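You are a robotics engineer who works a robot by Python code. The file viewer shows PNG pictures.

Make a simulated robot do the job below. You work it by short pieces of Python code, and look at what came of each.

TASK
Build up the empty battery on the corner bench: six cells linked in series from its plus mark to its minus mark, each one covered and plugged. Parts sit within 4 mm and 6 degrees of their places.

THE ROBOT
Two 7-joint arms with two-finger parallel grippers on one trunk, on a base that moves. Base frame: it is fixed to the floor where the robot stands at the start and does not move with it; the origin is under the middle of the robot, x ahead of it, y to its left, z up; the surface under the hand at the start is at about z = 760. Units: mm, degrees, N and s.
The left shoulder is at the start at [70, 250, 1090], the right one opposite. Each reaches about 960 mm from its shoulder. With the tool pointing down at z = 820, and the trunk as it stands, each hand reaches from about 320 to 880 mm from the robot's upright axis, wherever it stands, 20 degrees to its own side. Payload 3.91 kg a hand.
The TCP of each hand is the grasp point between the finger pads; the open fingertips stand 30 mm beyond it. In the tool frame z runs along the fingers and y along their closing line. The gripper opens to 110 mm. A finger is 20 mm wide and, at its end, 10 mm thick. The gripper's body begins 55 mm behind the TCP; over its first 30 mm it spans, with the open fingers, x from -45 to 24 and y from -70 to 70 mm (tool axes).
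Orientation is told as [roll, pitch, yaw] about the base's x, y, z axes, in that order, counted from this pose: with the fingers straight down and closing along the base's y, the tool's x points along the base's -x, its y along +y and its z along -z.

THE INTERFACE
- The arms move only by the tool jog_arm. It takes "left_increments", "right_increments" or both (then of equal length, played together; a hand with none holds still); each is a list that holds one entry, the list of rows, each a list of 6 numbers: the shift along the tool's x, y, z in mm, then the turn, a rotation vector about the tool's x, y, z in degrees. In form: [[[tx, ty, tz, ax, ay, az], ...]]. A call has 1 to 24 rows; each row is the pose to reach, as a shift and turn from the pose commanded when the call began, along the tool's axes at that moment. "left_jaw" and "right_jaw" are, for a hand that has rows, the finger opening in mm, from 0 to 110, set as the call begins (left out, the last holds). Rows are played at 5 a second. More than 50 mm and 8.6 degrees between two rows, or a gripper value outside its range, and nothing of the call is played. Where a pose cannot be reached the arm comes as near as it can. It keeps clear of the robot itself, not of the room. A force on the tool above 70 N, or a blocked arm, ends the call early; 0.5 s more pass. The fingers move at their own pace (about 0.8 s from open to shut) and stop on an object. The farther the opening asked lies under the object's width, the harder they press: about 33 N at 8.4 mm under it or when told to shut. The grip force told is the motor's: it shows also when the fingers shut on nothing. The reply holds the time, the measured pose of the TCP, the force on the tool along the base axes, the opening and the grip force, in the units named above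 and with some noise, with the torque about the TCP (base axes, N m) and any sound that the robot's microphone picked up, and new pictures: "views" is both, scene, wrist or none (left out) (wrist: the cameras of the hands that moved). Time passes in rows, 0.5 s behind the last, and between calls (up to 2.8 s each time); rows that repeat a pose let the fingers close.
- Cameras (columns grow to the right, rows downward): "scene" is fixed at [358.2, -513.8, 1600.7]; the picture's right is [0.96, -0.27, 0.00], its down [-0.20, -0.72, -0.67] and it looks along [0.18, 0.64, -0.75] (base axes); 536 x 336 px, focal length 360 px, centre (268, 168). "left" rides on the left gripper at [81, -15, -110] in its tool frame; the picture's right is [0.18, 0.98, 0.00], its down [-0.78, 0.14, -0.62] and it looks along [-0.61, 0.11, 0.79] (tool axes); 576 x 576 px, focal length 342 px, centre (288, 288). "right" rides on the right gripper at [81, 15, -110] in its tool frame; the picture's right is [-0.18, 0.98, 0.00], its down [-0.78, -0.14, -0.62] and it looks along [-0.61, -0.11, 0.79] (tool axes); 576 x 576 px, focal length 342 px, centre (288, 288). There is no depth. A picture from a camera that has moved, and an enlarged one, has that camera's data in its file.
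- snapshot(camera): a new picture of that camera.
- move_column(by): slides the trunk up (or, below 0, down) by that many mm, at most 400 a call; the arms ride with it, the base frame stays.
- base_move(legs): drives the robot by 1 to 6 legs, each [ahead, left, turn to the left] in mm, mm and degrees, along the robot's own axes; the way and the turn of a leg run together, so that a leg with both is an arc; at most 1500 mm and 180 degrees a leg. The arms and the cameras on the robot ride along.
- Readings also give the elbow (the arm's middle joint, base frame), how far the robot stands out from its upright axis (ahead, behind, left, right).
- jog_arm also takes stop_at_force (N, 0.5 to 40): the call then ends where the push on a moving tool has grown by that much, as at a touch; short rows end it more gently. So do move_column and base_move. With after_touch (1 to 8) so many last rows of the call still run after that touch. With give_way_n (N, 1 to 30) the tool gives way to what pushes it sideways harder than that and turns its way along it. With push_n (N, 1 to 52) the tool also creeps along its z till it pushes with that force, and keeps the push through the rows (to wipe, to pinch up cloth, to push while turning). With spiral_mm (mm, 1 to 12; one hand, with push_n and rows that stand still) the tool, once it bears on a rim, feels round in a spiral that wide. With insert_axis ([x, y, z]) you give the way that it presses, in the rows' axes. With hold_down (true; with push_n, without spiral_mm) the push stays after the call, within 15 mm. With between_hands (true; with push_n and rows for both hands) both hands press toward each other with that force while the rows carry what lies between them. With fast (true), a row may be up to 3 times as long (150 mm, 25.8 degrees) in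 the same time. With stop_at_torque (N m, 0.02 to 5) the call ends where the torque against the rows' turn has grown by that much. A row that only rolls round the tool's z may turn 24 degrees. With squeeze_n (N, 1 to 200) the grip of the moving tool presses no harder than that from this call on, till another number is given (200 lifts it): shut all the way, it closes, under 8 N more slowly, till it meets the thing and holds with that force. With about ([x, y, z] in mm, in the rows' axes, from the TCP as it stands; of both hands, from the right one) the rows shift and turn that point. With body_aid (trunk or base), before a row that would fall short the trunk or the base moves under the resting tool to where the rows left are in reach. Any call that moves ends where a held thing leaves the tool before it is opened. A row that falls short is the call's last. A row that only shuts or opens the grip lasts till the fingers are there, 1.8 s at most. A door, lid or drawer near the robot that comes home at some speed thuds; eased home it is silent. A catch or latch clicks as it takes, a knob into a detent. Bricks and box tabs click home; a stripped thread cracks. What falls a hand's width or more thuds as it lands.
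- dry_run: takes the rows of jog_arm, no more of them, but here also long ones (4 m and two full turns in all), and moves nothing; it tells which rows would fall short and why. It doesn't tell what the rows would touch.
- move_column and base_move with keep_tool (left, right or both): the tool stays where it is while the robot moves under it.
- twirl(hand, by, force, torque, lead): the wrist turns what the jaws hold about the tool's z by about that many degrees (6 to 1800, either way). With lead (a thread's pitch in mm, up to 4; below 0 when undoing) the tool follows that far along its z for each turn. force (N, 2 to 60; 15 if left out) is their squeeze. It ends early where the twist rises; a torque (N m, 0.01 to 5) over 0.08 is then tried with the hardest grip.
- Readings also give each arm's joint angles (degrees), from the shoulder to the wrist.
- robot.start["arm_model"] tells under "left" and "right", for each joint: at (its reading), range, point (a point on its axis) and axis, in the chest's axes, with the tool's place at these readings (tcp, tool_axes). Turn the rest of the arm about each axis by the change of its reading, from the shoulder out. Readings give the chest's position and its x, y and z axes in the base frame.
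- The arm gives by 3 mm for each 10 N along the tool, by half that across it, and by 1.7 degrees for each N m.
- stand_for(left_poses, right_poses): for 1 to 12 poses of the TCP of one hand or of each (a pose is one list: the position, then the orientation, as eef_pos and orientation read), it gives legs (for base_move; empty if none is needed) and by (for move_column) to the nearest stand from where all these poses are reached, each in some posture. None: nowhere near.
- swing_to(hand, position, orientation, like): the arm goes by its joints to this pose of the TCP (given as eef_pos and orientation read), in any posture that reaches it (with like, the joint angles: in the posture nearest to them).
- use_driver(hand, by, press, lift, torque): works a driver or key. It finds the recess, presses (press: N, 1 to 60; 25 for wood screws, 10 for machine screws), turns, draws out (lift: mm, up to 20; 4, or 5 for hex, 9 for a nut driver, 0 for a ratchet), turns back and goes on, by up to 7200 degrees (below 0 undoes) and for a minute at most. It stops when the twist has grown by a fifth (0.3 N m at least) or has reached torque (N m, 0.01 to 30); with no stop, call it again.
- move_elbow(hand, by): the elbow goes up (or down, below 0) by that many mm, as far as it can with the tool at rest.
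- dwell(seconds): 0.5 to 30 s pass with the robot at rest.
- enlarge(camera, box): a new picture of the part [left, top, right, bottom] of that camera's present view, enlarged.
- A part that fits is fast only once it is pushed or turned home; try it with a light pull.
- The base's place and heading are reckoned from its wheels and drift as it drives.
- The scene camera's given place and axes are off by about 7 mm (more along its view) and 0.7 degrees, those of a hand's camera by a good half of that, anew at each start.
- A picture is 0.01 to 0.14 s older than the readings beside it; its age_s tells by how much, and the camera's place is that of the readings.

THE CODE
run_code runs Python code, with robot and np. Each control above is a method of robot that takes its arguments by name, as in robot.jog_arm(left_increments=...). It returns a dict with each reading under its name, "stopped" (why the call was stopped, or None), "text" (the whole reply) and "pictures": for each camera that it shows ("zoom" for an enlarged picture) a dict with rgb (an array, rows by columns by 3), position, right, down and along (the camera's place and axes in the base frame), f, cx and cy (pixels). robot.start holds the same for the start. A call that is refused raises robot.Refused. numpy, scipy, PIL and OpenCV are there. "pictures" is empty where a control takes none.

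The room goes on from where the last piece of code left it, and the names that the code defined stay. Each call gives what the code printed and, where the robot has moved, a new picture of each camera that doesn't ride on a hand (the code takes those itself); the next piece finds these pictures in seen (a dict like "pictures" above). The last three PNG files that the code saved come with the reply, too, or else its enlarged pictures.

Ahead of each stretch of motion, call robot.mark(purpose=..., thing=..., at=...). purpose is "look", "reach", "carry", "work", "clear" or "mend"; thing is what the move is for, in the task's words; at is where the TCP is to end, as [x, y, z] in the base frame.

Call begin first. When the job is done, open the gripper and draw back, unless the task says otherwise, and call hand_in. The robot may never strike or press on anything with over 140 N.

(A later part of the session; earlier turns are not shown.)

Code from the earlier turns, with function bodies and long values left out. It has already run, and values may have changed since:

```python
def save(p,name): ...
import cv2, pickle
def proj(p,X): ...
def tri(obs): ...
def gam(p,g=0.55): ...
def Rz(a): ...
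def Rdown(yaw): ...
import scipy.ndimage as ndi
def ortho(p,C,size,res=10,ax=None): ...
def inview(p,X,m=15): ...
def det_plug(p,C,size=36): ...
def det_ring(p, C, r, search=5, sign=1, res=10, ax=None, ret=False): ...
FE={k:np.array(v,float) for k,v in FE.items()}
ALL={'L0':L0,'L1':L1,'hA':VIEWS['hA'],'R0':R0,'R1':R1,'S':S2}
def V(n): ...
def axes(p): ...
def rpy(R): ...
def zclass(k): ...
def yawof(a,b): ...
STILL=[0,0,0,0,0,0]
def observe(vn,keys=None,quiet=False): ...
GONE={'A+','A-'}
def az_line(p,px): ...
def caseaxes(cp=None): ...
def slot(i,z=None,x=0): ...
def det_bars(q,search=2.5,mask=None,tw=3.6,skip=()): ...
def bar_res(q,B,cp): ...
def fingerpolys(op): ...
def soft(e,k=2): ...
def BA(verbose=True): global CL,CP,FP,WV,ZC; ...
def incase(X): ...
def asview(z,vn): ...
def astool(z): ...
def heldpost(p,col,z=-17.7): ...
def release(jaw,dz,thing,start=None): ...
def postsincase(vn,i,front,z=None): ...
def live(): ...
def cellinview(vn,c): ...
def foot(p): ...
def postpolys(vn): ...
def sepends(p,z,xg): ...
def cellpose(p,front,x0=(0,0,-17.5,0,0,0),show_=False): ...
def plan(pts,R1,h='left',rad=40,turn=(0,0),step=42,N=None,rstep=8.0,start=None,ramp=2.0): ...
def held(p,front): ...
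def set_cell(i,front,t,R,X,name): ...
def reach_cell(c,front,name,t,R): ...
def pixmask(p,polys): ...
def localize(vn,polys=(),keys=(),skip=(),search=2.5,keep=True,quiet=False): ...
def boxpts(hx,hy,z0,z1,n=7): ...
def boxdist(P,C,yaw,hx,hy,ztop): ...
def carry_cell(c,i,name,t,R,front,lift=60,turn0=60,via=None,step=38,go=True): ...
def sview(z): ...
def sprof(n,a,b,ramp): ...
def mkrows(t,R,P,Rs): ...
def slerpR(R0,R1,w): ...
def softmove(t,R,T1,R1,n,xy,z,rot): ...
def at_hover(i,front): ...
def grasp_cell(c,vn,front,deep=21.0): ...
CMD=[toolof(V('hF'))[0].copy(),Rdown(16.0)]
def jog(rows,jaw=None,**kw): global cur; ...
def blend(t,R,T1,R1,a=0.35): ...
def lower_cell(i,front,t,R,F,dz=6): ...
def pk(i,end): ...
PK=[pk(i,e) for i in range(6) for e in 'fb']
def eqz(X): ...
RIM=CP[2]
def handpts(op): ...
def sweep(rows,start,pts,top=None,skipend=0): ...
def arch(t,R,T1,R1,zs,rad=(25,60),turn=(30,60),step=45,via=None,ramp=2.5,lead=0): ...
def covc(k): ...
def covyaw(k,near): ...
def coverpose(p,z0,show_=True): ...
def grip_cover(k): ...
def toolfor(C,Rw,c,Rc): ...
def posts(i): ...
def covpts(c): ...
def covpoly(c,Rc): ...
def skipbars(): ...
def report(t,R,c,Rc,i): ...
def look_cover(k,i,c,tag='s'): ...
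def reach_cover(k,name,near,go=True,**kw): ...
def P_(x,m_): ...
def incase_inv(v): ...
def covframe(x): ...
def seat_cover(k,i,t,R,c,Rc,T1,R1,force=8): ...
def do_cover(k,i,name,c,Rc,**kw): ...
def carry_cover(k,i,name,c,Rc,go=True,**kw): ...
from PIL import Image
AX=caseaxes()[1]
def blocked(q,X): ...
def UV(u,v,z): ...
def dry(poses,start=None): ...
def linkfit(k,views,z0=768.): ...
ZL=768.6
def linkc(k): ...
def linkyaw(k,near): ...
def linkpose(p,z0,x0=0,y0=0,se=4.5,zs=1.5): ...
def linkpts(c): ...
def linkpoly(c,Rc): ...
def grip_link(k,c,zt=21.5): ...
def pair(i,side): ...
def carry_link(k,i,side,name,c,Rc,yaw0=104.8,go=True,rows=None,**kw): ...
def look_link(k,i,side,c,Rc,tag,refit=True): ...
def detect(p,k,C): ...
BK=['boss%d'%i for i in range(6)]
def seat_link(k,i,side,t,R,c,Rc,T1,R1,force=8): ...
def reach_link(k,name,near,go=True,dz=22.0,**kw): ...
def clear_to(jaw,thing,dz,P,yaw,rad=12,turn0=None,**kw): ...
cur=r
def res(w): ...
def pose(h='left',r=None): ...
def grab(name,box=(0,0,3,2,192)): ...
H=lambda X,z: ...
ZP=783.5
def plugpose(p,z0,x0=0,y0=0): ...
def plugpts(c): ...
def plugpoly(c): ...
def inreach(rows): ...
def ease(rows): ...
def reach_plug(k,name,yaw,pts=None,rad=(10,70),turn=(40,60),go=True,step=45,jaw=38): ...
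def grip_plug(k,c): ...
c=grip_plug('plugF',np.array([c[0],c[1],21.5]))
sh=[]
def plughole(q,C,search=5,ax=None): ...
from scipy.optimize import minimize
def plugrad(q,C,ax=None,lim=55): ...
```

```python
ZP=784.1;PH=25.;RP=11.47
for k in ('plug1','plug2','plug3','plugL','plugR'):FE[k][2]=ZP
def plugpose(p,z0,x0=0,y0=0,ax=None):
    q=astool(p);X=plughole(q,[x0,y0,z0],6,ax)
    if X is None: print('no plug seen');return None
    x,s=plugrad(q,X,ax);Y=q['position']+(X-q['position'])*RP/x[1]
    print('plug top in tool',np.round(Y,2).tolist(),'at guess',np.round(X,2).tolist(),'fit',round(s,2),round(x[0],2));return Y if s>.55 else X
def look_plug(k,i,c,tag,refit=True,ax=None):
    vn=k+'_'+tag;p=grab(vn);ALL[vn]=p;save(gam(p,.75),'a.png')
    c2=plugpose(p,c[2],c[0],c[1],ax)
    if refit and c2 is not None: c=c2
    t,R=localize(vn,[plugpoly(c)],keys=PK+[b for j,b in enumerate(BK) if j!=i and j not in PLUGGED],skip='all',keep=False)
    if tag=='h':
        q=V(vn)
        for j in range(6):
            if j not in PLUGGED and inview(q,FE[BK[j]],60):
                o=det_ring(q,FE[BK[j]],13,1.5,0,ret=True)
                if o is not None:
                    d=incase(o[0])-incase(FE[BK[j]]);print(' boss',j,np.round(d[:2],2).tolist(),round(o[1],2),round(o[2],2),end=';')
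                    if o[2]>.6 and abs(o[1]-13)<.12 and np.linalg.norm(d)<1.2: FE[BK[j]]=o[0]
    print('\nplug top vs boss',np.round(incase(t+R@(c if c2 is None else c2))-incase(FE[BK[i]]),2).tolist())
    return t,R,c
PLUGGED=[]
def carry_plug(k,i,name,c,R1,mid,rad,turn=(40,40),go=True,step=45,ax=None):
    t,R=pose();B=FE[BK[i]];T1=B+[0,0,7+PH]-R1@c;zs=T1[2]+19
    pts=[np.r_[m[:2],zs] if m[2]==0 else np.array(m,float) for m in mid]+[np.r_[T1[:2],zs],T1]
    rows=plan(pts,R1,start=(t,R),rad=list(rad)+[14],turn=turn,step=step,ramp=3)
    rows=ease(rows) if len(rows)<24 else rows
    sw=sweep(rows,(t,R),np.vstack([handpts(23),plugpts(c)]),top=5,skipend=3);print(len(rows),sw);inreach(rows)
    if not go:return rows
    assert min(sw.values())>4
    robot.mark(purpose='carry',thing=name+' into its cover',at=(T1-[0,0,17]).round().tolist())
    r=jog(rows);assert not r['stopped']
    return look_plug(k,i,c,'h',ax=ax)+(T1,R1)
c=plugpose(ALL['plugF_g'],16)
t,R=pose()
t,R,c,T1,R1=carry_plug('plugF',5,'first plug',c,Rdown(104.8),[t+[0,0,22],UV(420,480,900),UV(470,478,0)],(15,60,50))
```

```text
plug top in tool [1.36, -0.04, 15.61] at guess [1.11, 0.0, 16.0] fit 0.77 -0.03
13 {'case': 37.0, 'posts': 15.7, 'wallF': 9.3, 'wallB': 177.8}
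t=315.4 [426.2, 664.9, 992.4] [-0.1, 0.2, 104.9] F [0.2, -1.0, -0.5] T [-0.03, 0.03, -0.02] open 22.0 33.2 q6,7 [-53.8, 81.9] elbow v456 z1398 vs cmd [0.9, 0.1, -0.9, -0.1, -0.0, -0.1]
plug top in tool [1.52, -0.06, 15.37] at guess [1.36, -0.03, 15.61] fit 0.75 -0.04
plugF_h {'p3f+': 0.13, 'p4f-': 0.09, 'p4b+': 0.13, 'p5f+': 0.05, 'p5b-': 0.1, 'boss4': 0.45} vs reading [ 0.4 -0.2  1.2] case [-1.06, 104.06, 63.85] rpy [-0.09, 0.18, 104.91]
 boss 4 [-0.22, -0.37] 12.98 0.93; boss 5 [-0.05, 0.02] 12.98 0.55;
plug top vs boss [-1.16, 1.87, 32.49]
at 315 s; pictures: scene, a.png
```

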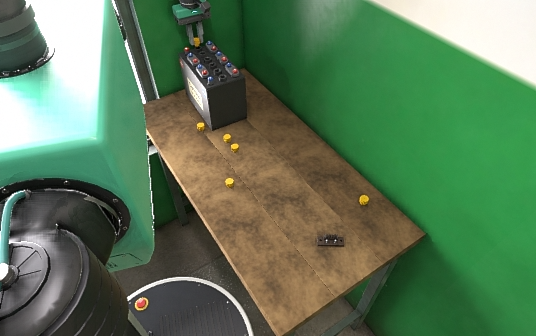

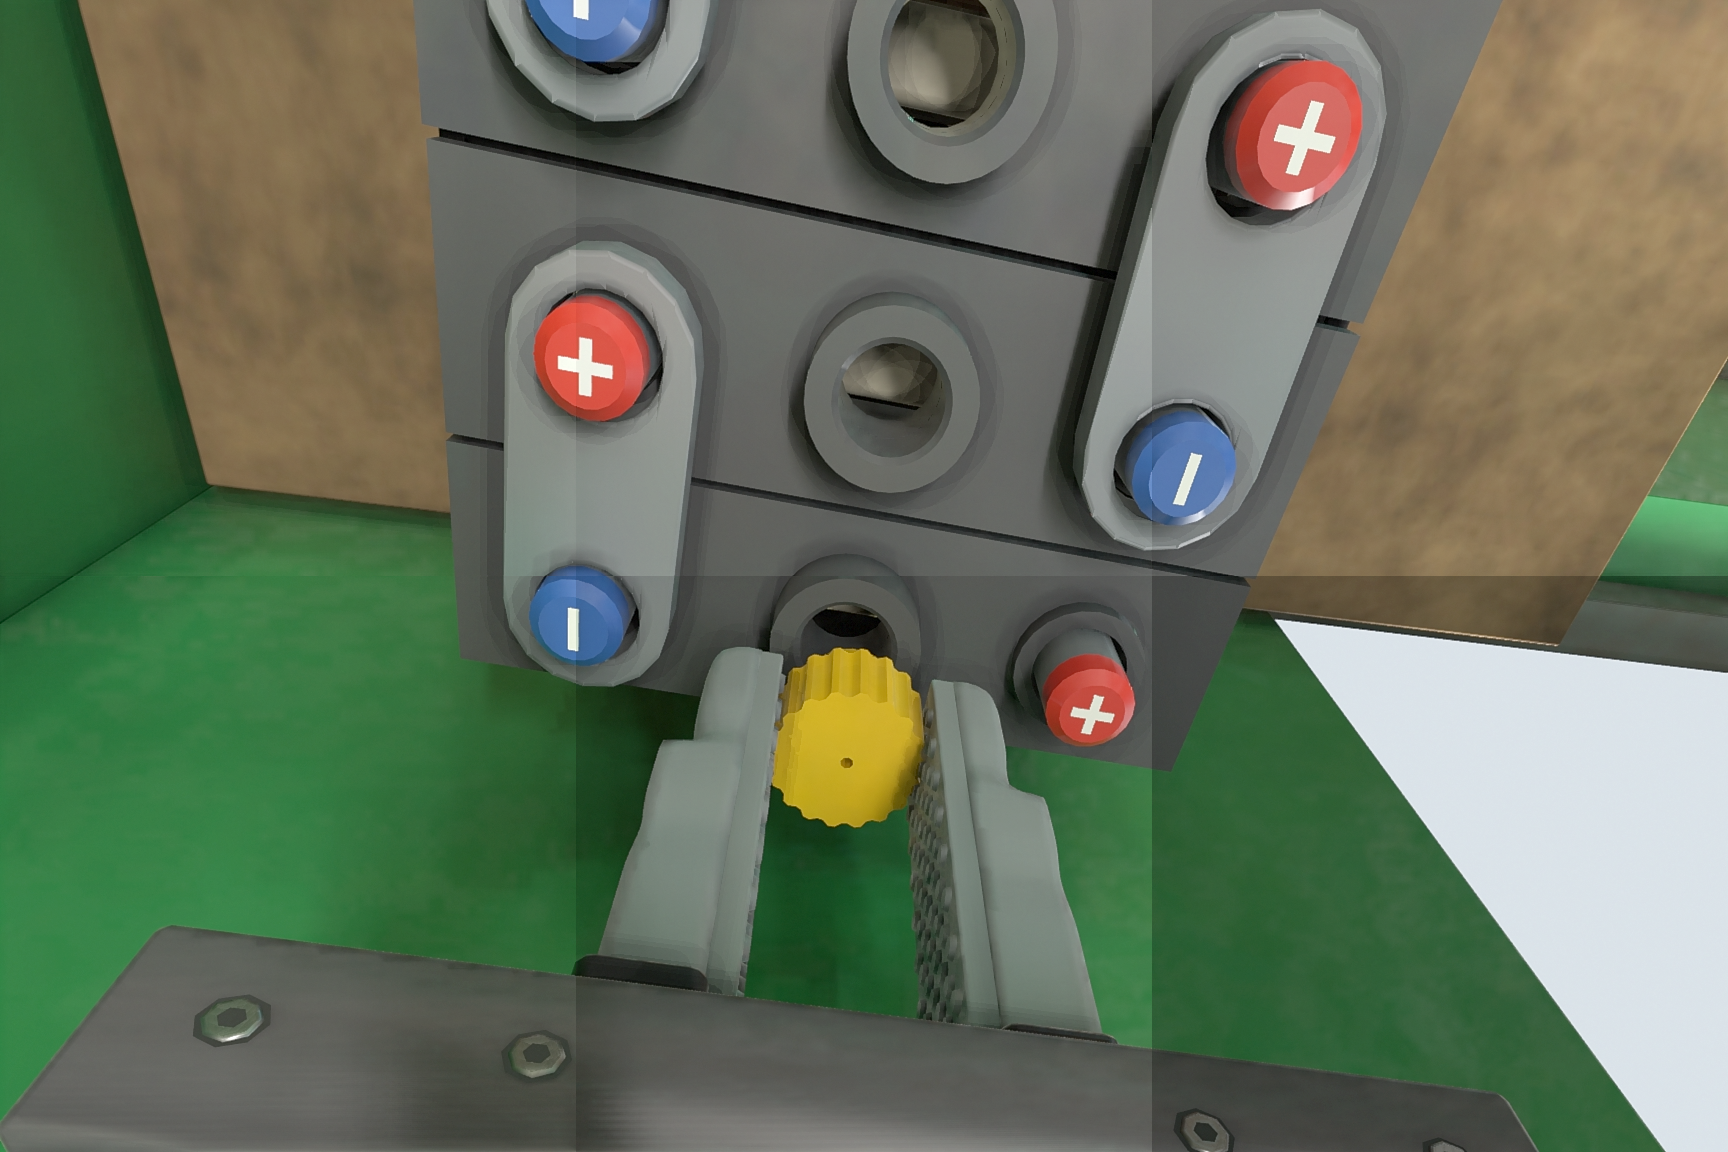

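```python
def seat_plug(k,i,t,R,c,T1,R1,force=13,ax=None):
    B=FE[BK[i]];tb,Rb=blend(t,R,T1,R1,0.1)
    P=[B+[0,0,z]-R1@c for z in (PH+4.5,PH+1.5,10.5)]
    rows=plan(P,R1,start=(tb,Rb),rad=1,step=3.6,turn=(0,18),ramp=1.5)
    r=jog(rows,stop_at_force=force)
    return look_plug(k,i,c,'s',refit=False,ax=ax)
t,R,c=seat_plug('plugF',5,t,R,c,T1,R1);print(cur['text'].split('\n')[-3:])
```

```text
t=317.4 [428.4, 662.1, 981.8] [-0.2, 0.1, 105.0] F [1.6, -2.2, -1.8] T [-0.09, 0.05, 0.01] open 22.0 32.5 q6,7 [-52.6, 82.5] elbow v456 z1393 vs cmd [0.0, 0.0, 0.0, 0.0, 0.0, 0.0]
  > heard: snap
  > stopped in row 7 (left hand): the force on the tool changed by as much as was asked; the commanded pose now lies on the row's line, as far along as the tool got
plug top in tool [1.13, -0.02, 15.9] at guess [1.47, -0.07, 15.37] fit 0.75 -0.05
plugF_s {'p3f+': 0.05, 'p4f-': 0.05, 'p4b+': 0.04, 'p5f+': 0.03, 'p5b-': 0.09, 'boss4': 0.07} vs reading [0.5 0.5 0.5] case [0.66, 101.46, 52.55] rpy [-0.21, 0.14, 104.98]

plug top vs boss [0.56, -0.33, 20.65]
['chest axes: [[1.0, 0.0056, -0.0017], [-0.0056, 1.0, -0.0003], [0.0017, 0.0003, 1.0]]', 'heard: snap', "stopped in row 7 (left hand): the force on the tool changed by as much as was asked; the commanded pose now lies on the row's line, as far along as the tool got"]
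at 317 s; pictures: scene, a.png
```

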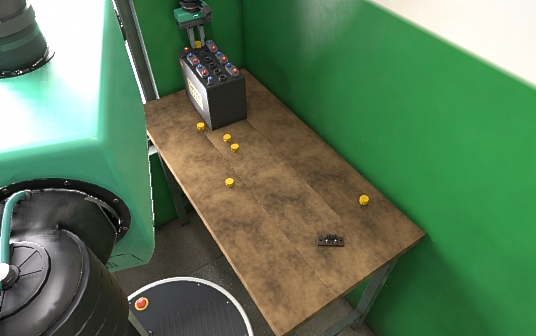

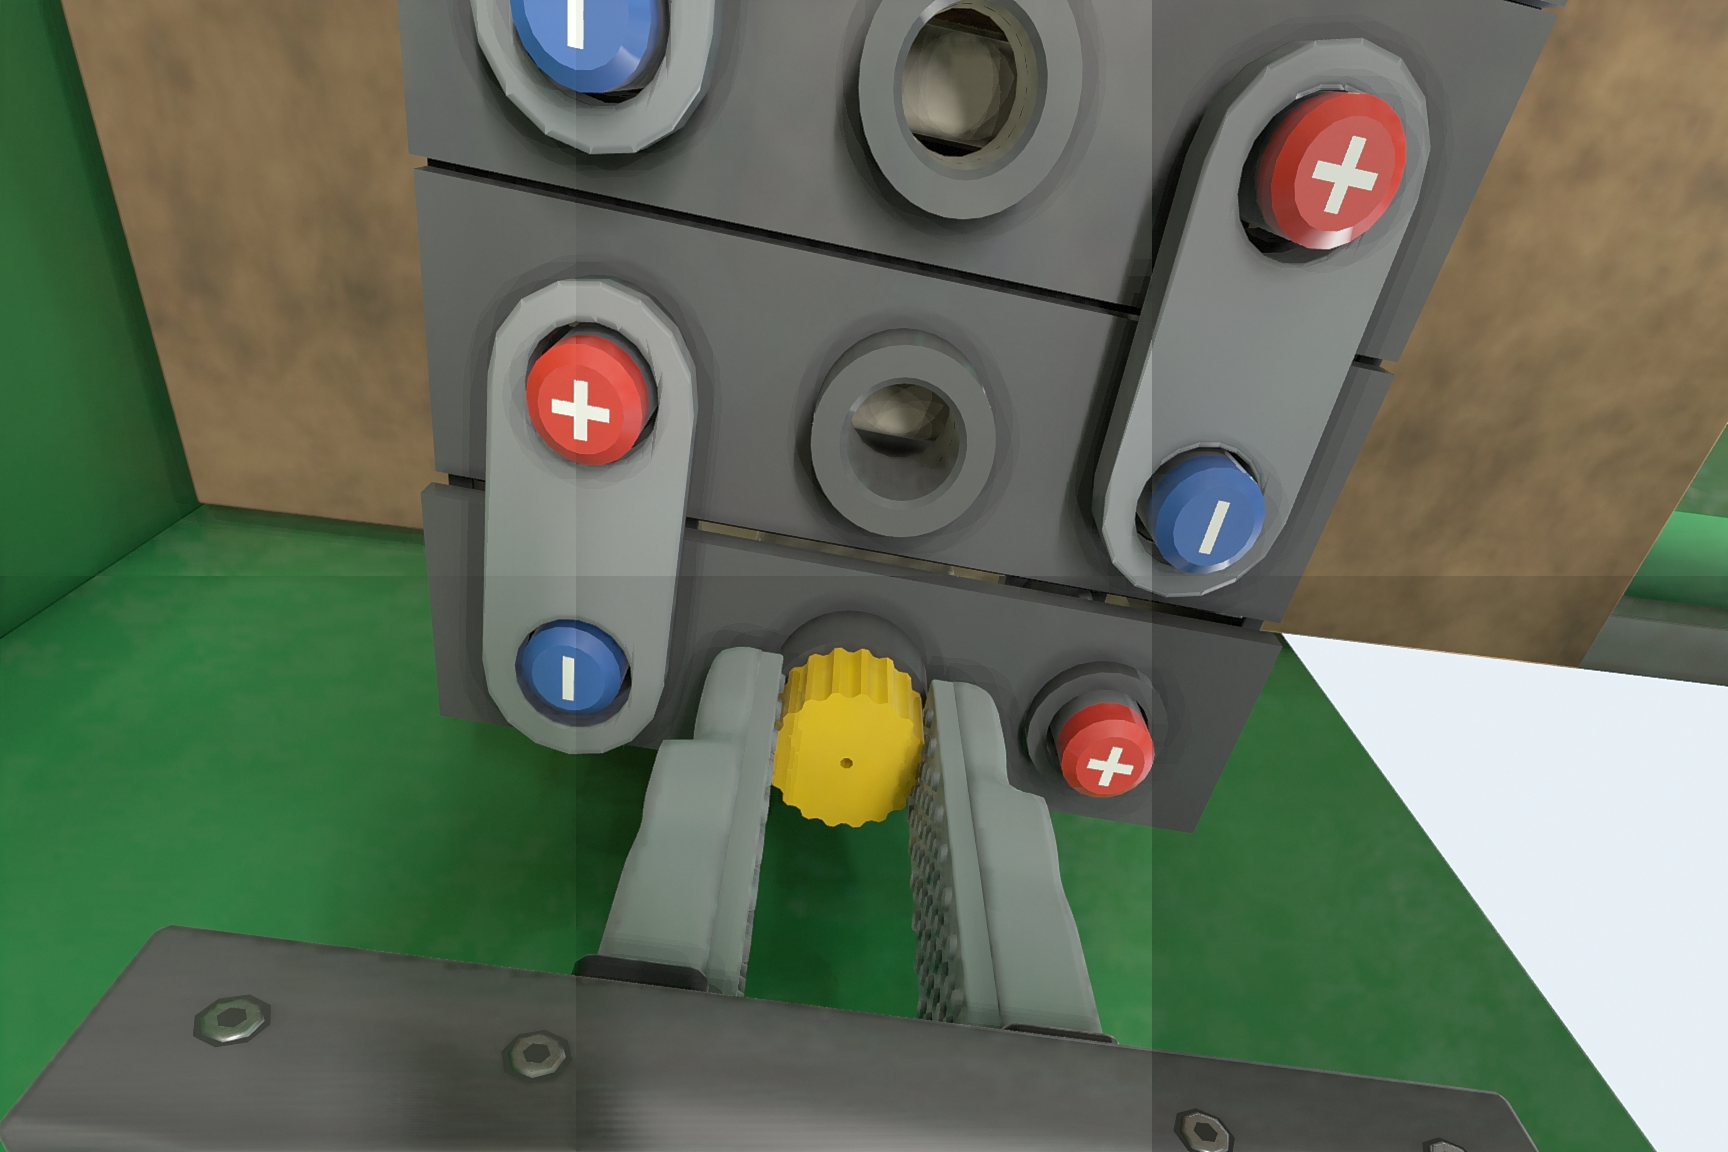

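```python
robot.mark(purpose='mend',thing='far cover, lifted by its plug',at=(t-[0,0,5.6]).round().tolist())
d=R.T@(AX@[-.6,.2,0])
r=jog([np.r_[d,0,0,0].round(2).tolist()]*5,push_n=12);print(r['text'].split('\n')[-3:])
t,R,c=look_plug('plugF',5,c,'t',refit=False)
```

```text
t=318.6 [428.8, 661.6, 976.4] [-0.4, -0.2, 105.1] F [1.2, -3.0, 12.9] T [-0.02, 0.11, 0.05] open 22.0 33.6 q6,7 [-51.8, 82.9] elbow v454 z1387 vs cmd [0.0, 0.0, 0.0, 0.0, 0.0, 0.0]
  > left_mean force: [0.96, -2.9, 9.01]
  > right_mean force: [-0.11, 0.34, -0.2]
['stands out: [424.0, 290.0, 817.0, 725.0]', 'chest position: [134.9, -106.3, 1291.9]', 'chest axes: [[1.0, 0.0058, -0.0012], [-0.0058, 1.0, 0.0013], [0.0012, -0.0013, 1.0]]']
plug top in tool [1.19, -0.03, 15.83] at guess [1.48, -0.08, 15.37] fit 0.76 -0.06
plugF_t {'p3f+': 0.09, 'p4f-': 0.08, 'p4b+': 0.06, 'p5f+': 0.02, 'p5b-': 0.13, 'boss4': 0.08} vs reading [-0.2  0.5  0.7] case [0.26, 101.02, 47.37] rpy [-0.39, -0.18, 105.05]

plug top vs boss [0.23, -0.74, 15.53]
at 319 s; pictures: scene, a.png
```

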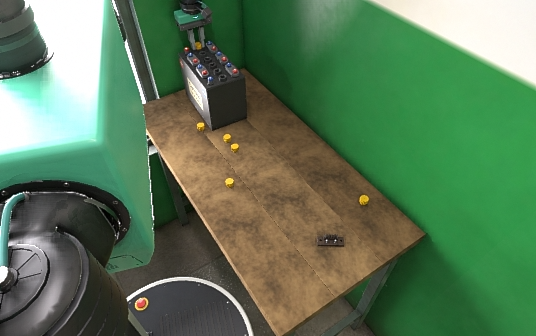

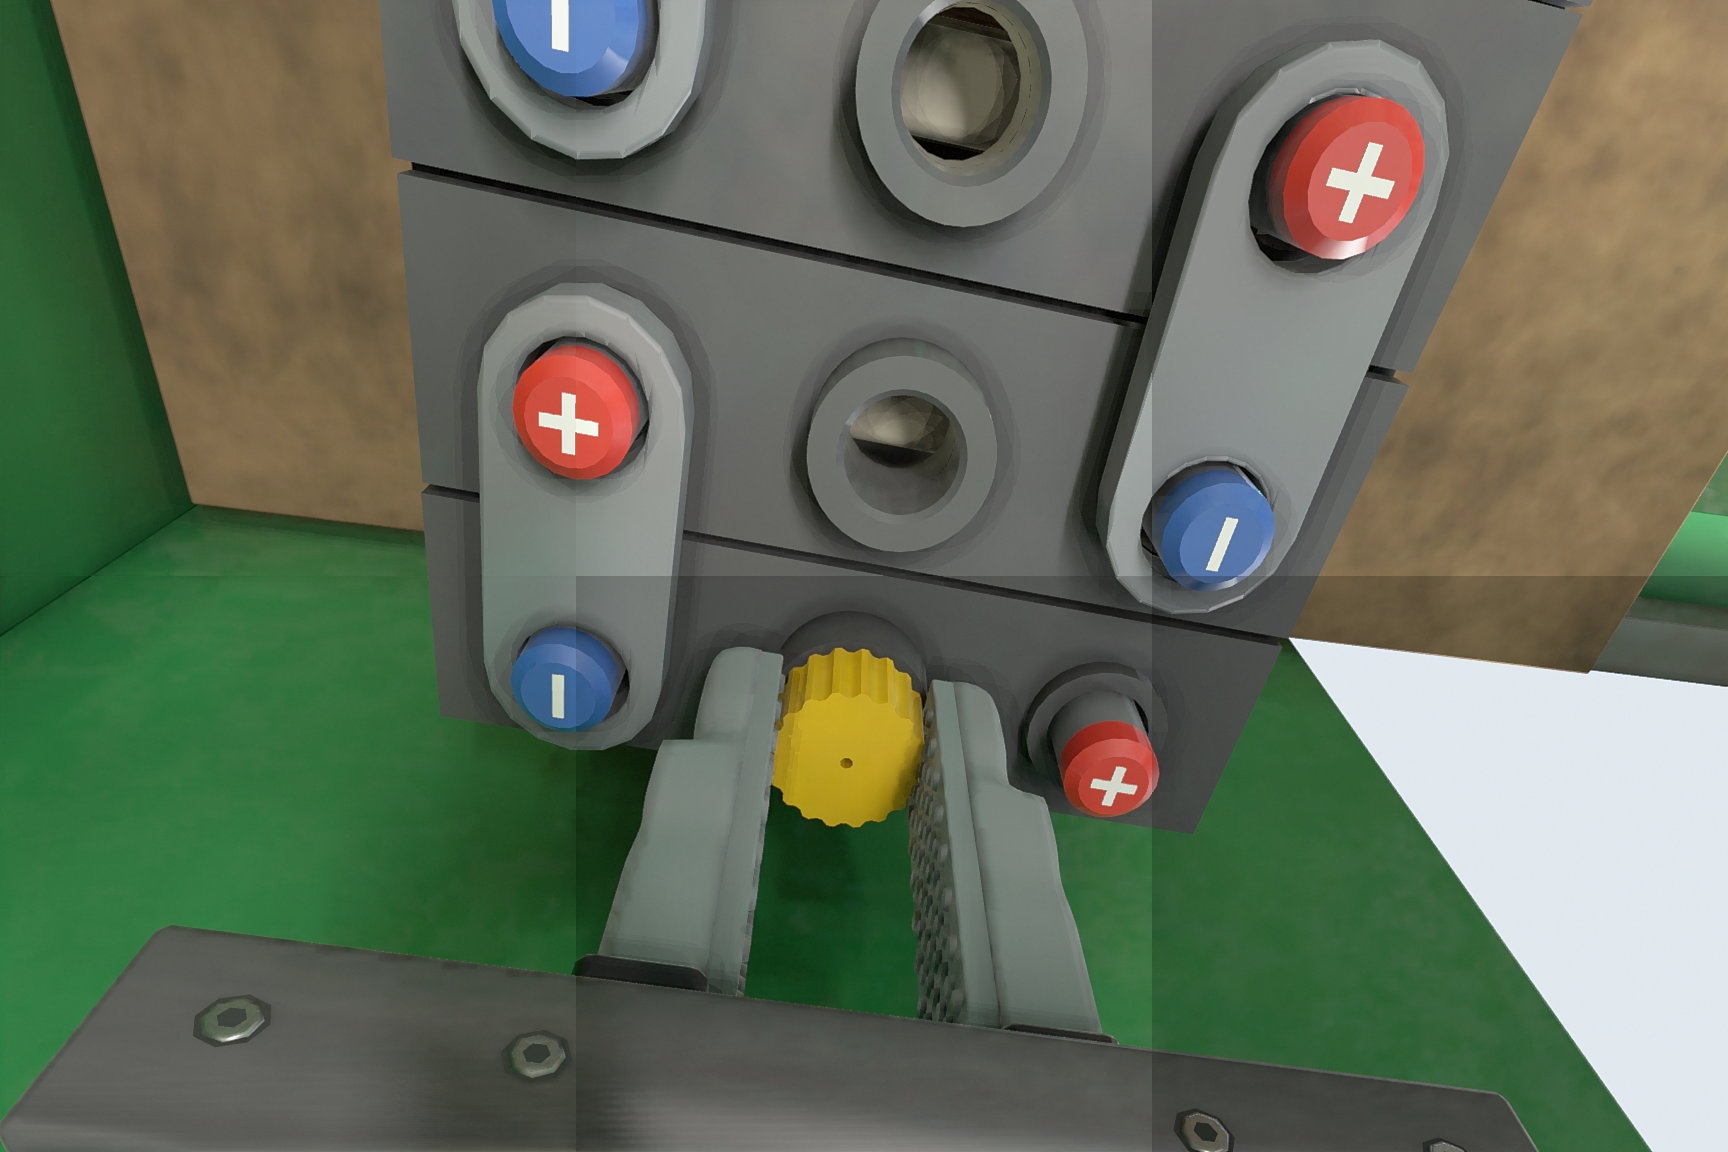

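```python
PLUGGED.append(5)
def release2(jaw,dz,thing):
    t,R=pose()
    robot.mark(purpose='clear',thing=thing,at=(t+[0,0,dz]).round().tolist())
    up_=mkrows(t,R,[t+[0,0,1.5]],[R])
    rows=[STILL]+up_+plan([t+[0,0,dz]],R,start=(t,R),step=30)
    return jog(rows,jaw=jaw)
release2(29,30,'first plug')
p=grab('plugF_r');ALL['plugF_r']=p;save(gam(p,.75),'a.png');localize('plugF_r',[],keys=PK+BK[:5],skip='all',keep=False)
def placed(vn,i):
    q=V(vn);X=plughole(q,FE[BK[i]]+[0,0,15],4,AX)
    if X is None:print('plug',i,'not seen');return
    d=X-q['position'];az=np.degrees(np.arctan2(d[1],d[0]));x,s=plugrad(q,X,Rz(az),lim=60);Y=q['position']+d*RP/x[1]
    print('plug',i,'vs slot centre',np.round(incase(X)-incase(slot(i,RIM+16)),2).tolist(),'by size',np.round(incase(Y)-incase(slot(i,RIM+16)),2).tolist(),round(s,2))
placed('plugF_r',5)
t,R=pose()
c=reach_plug('plug1','second plug',90,pts=[t+[0,0,6],np.r_[FE['plug1'][:2],t[2]+6]],rad=(8,65))
```

```text
t=321.2 [426.9, 664.1, 1000.5] [-0.2, 0.1, 105.0] F [0.1, 0.8, 0.1] T [0.03, -0.01, -0.04] open 28.7 0.0 q6,7 [-54.4, 82.0] elbow v457 z1400 vs cmd [-1.9, 2.5, -5.9, -0.3, 0.1, -0.1]
plugF_r {'p3f+': 0.06, 'p4f-': 0.03, 'p4b+': 0.07, 'p5f+': 0.05, 'p5b-': 0.11, 'boss4': 0.05} vs reading [ 0.4  0.1 -0.5] case [-0.46, 103.32, 70.3] rpy [-0.19, 0.14, 104.98]
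plug 5 vs slot centre [0.53, 0.4, 15.0] by size [0.64, -0.41, 16.56] 0.78
15 {'case': 25.2, 'posts': 14.4, 'wallF': 5.4, 'wallB': 164.4}
t=324.9 [459.0, 362.3, 801.7] [0.5, -0.2, 90.2] F [0.8, -0.2, -0.3] T [0.02, 0.0, 0.01] open 37.8 0.0 q6,7 [-54.6, 130.4] elbow v441 z1219 vs cmd [-3.8, 0.8, -5.9, -0.1, 0.6, 0.1]
plug top in tool [0.61, -0.92, 16.94] at guess [0.38, -0.89, 17.3] fit 0.73 -0.03
at 325 s; pictures: scene, a.png, b.png
```

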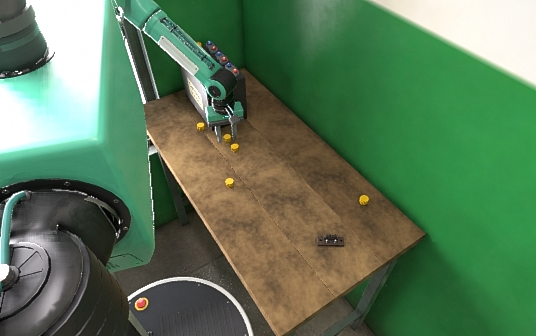

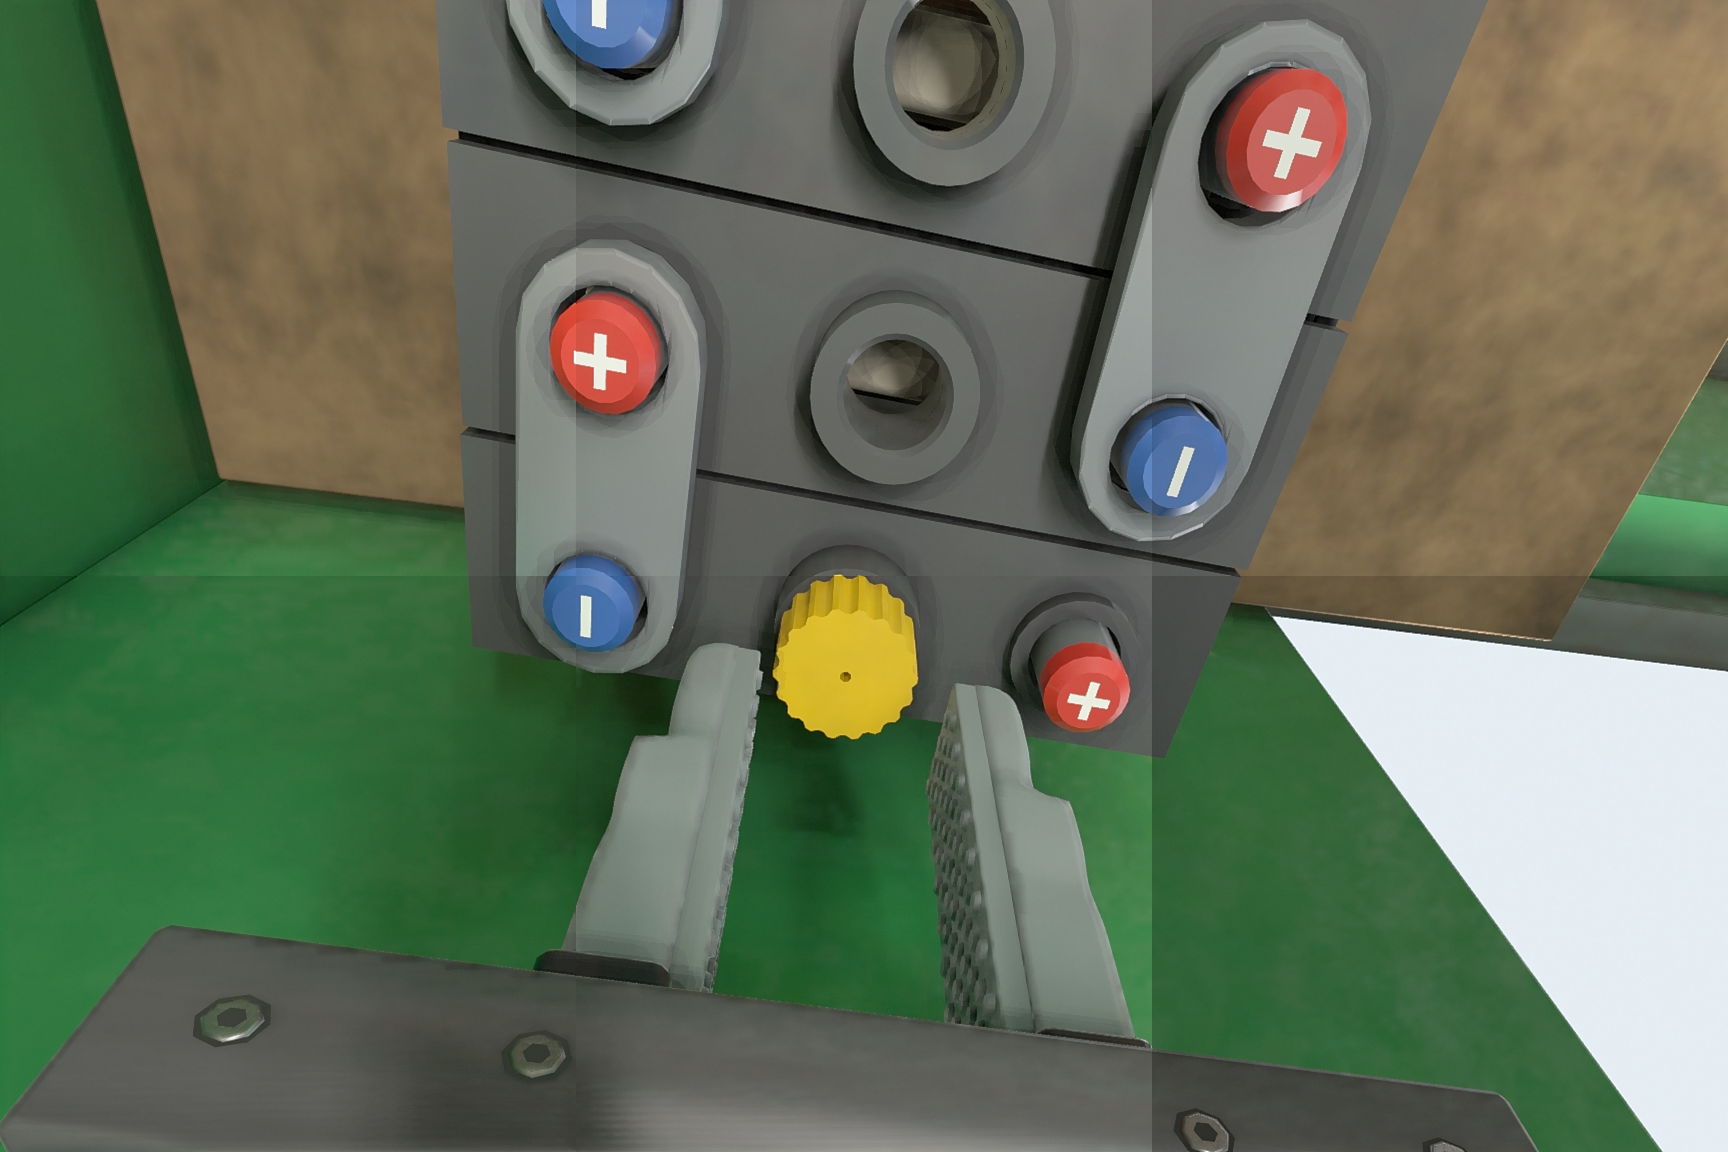

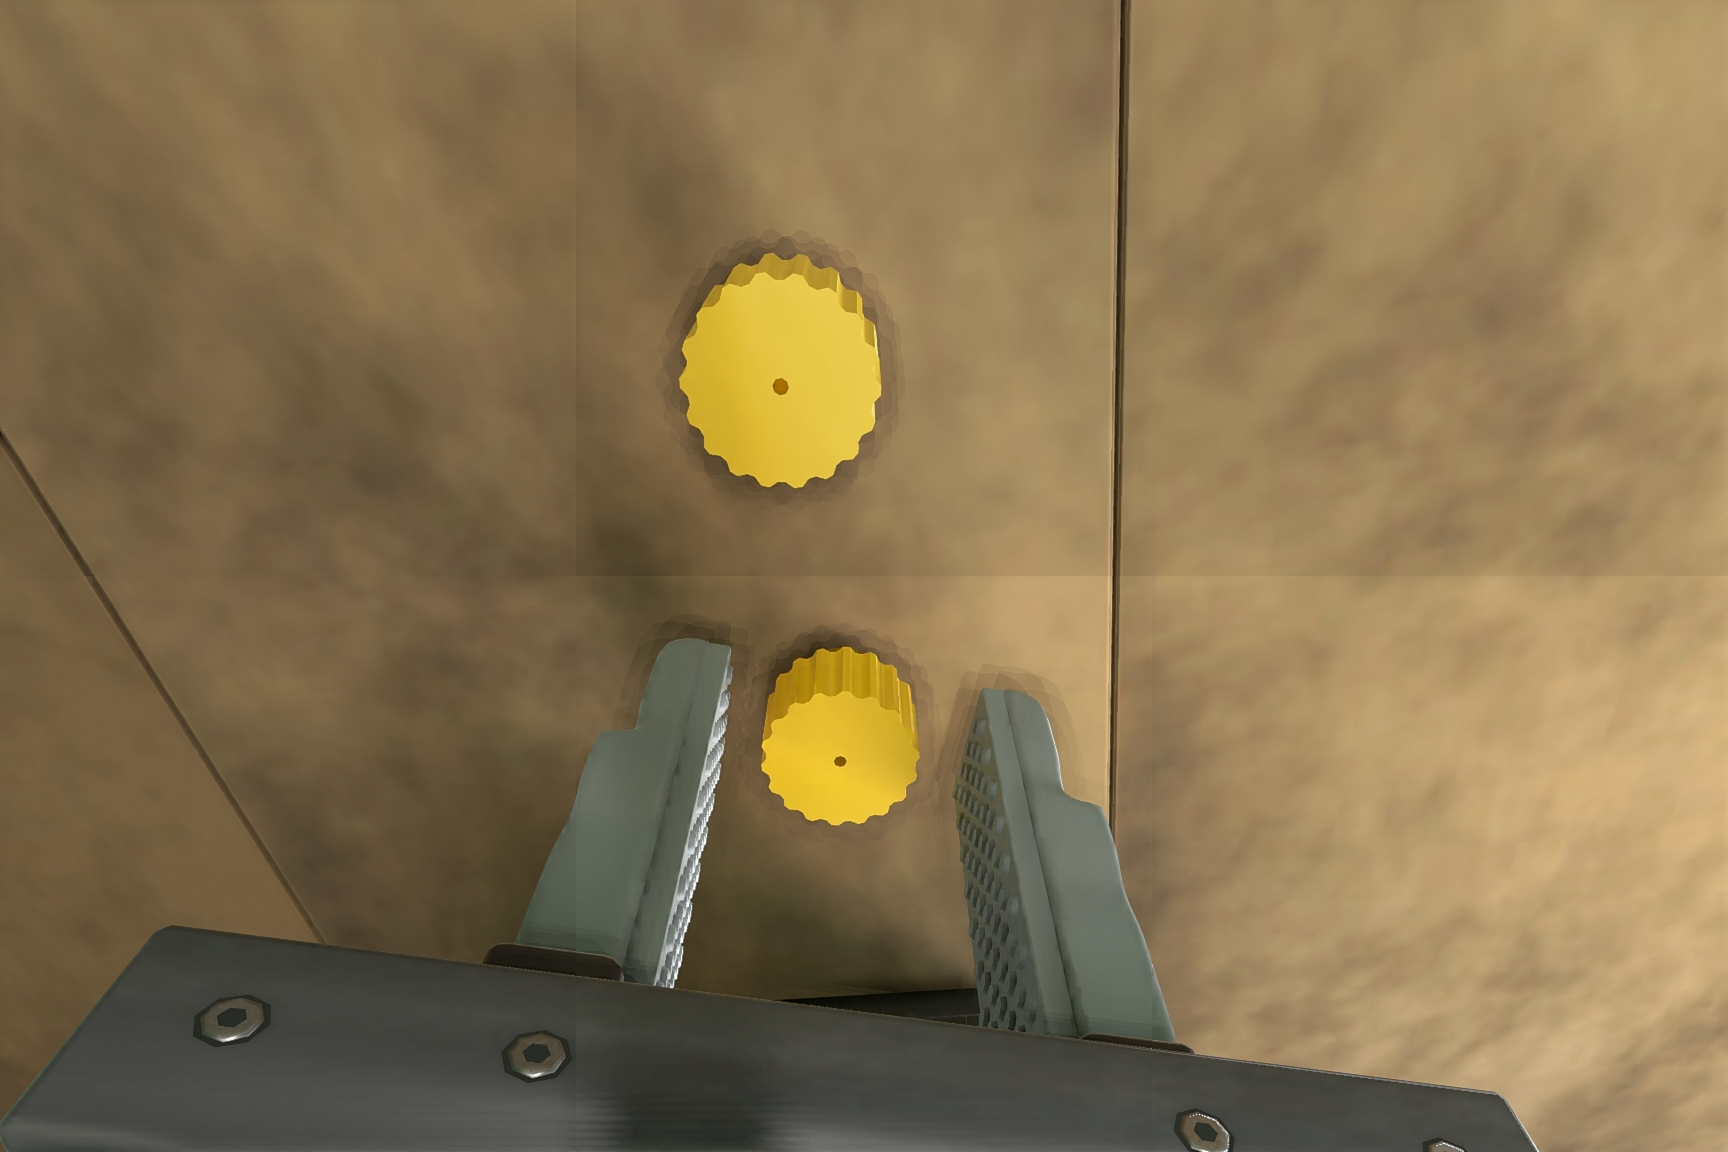

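```python
CMD[0],CMD[1]=pose()
def grip_plug(k,c):
    if abs(c[0])>3 or abs(c[1])>2.5 or not 15.4<c[2]<21:
        jog([[c[0],c[1],c[2]-18,0,0,0]]*2);c=np.array([0,0,18.])
    r=jog([STILL]*3,jaw=0);GONE.add(k);assert 20.5<r['left_opening']<25
    vn=k+'_g';p=grab(vn);ALL[vn]=p;save(gam(p,.9),'a.png')
    return plugpose(p,c[2],c[0])
c=grip_plug('plug1',c)
q=V('plugF_r');B=FE['boss5'].copy();B=slot(5,RIM+16)+AX@[.5,0,0]
im=(255*(q['rgb']/255.)**.6).astype(np.uint8).copy();u,v=proj(q,B).astype(int);K=5
cr=cv2.resize(im[v-100:v+130,u-110:u+110],None,fx=K,fy=K,interpolation=cv2.INTER_CUBIC)
th=np.linspace(0,2*np.pi,90)
for r_,z,col in((13,0,(255,0,0)),(12,0,(0,255,255)),(12,15,(0,0,255))):
    for a in th:
        x,y=(proj(q,B+[r_*np.cos(a),r_*np.sin(a),z])-[u-110,v-100])*K;cv2.circle(cr,(int(x),int(y)),2,col,-1)
Image.fromarray(cr).save('c.png')
print(tri([(V(vn),*proj(V(vn),plughole(V(vn),FE['boss5']+[0,0,15]))) for vn in ('plugF_t','plugF_r')])[0]-FE['boss5'])
```

```text
t=325.9 [458.7, 362.7, 802.1] [0.1, 0.0, 90.1] F [-0.1, 0.1, -0.3] T [0.0, -0.05, -0.01] open 21.7 33.6 q6,7 [-53.9, 130.6] elbow v443 z1221 vs cmd [-0.3, 0.4, 0.4, -0.2, -0.4, -0.1]
  > left_mean force: [-0.04, 0.06, 0.15]
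  > right_mean force: [0.0, -0.15, 0.0]
plug top in tool [1.39, -0.23, 16.73] at guess [1.25, -0.21, 16.94] fit 0.65 -0.01
[ 0.2 -0.  14.5]
at 326 s; pictures: scene, a.png, c.png
```

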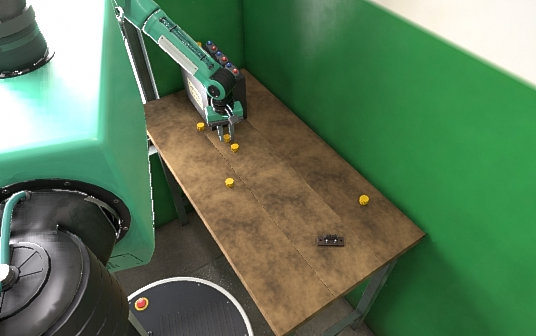

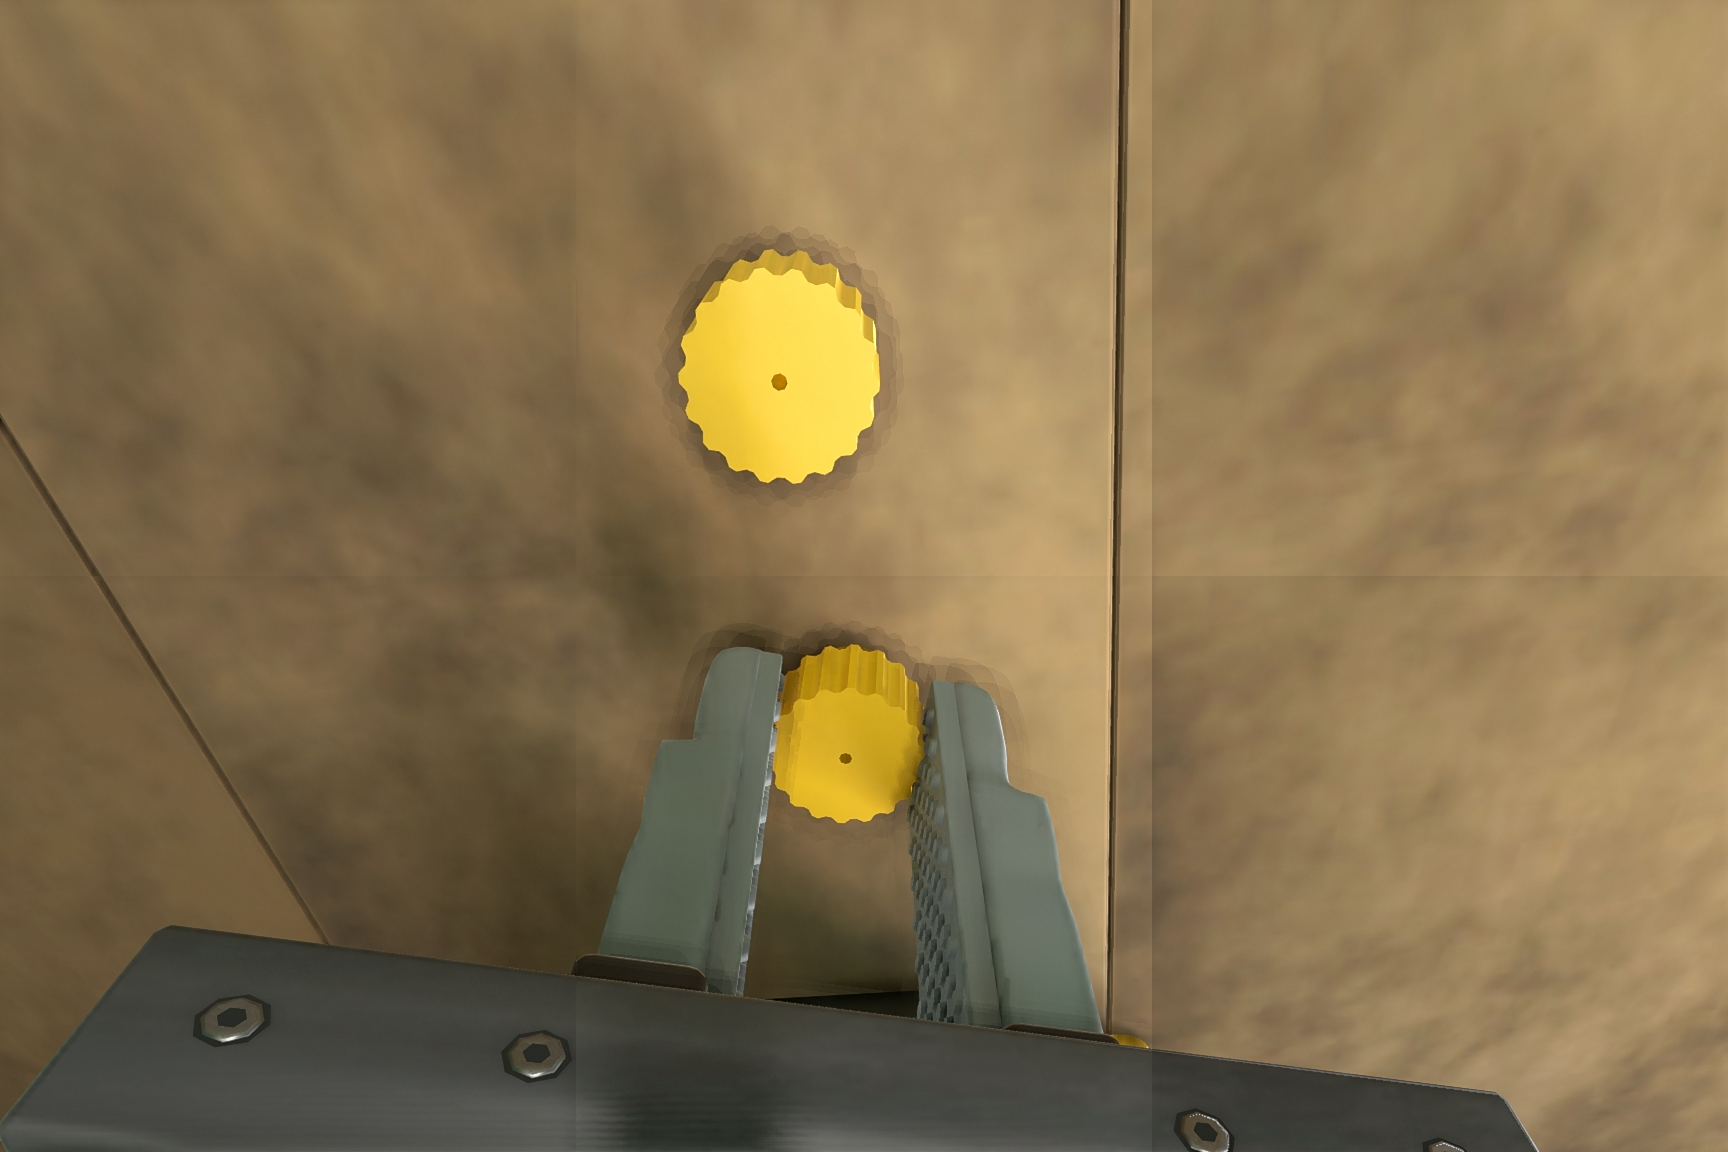

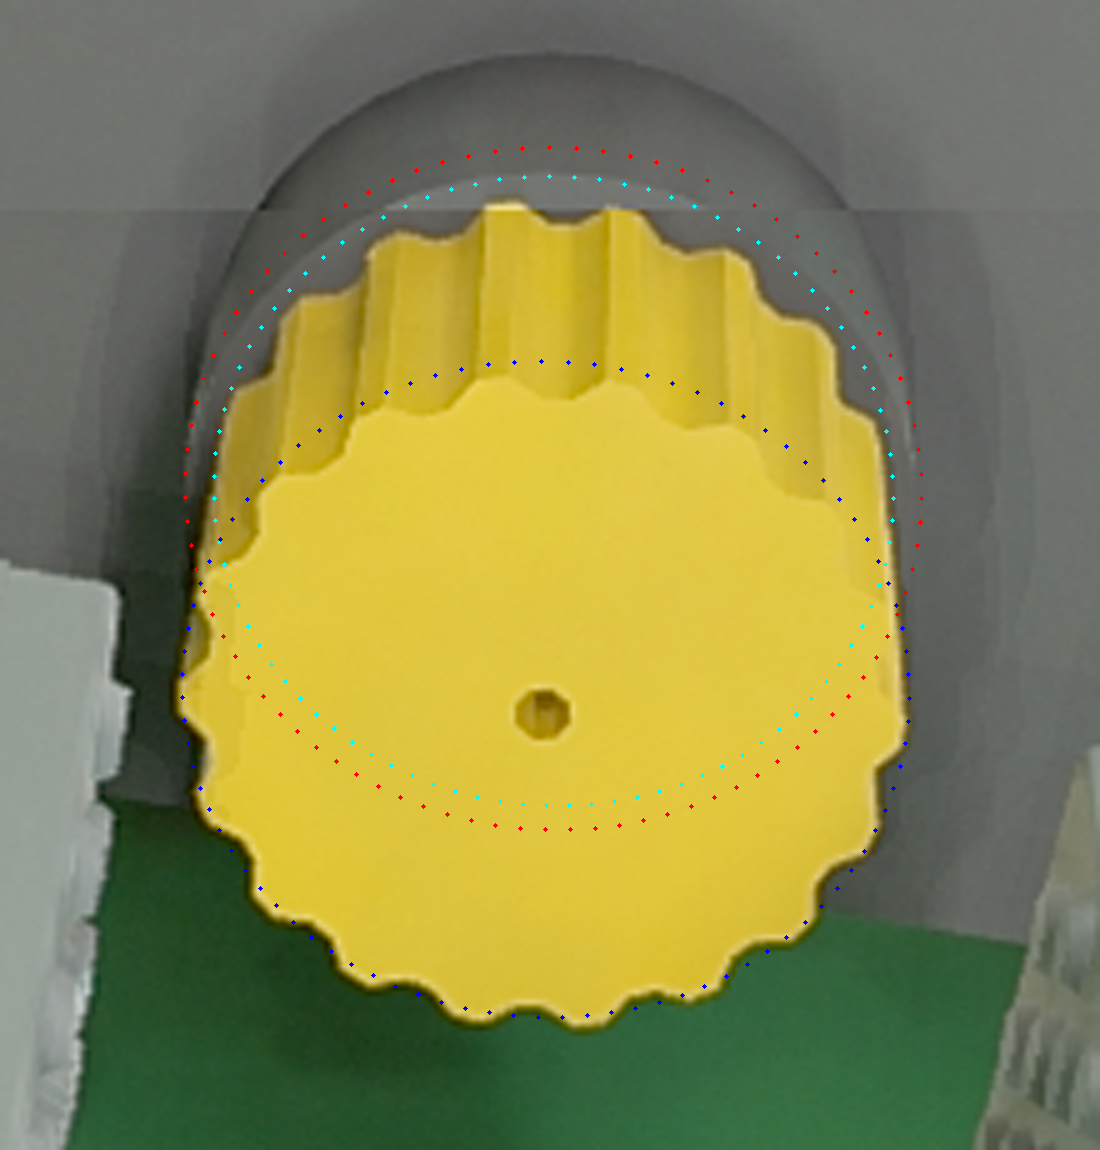

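```python
RP=11.58;PH=24.2;ZP=783.5
for k in ('plug2','plug3','plugL','plugR'):FE[k][2]=ZP
c=plugpose(ALL['plug1_g'],18)
t,R=pose()
t,R,c,T1,R1=carry_plug('plug1',4,'second plug',c,Rdown(95),[[t[0],t[1],0]],(55,))
```

```text
plug top in tool [0.62, -0.12, 17.96] at guess [0.59, -0.12, 18.0] fit 0.65 -0.01
15 {'case': 24.9, 'posts': 15.7, 'wallF': 63.8, 'wallB': 166.0}
t=329.2 [441.7, 621.9, 995.5] [0.2, -0.4, 94.8] F [1.1, -0.2, -0.4] T [0.0, 0.01, 0.02] open 21.7 33.3 q6,7 [-52.8, 80.4] elbow v453 z1404 vs cmd [1.8, -0.1, -0.0, 0.2, -0.2, -0.3]
plug top in tool [0.62, -0.11, 17.96] at guess [0.62, -0.11, 17.96] fit 0.68 -0.02
plug1_h {'p2f-': 0.1, 'p2b+': 0.03, 'p3f+': 0.13, 'p3b-': 0.03, 'p4f-': 0.11, 'p4b+': 0.04, 'boss3': 0.02} vs reading [-1.   1.5  0.8] case [2.03, 60.48, 66.54] rpy [0.2, -0.39, 94.71]
 boss 2 [0.07, 0.08] 12.97 0.68; boss 3 [0.0, 0.02] 12.99 0.99; boss 4 [-0.05, -0.01] 13.03 0.54;
plug top vs boss [1.95, -0.07, 32.58]
at 329 s; pictures: scene, a.png
```

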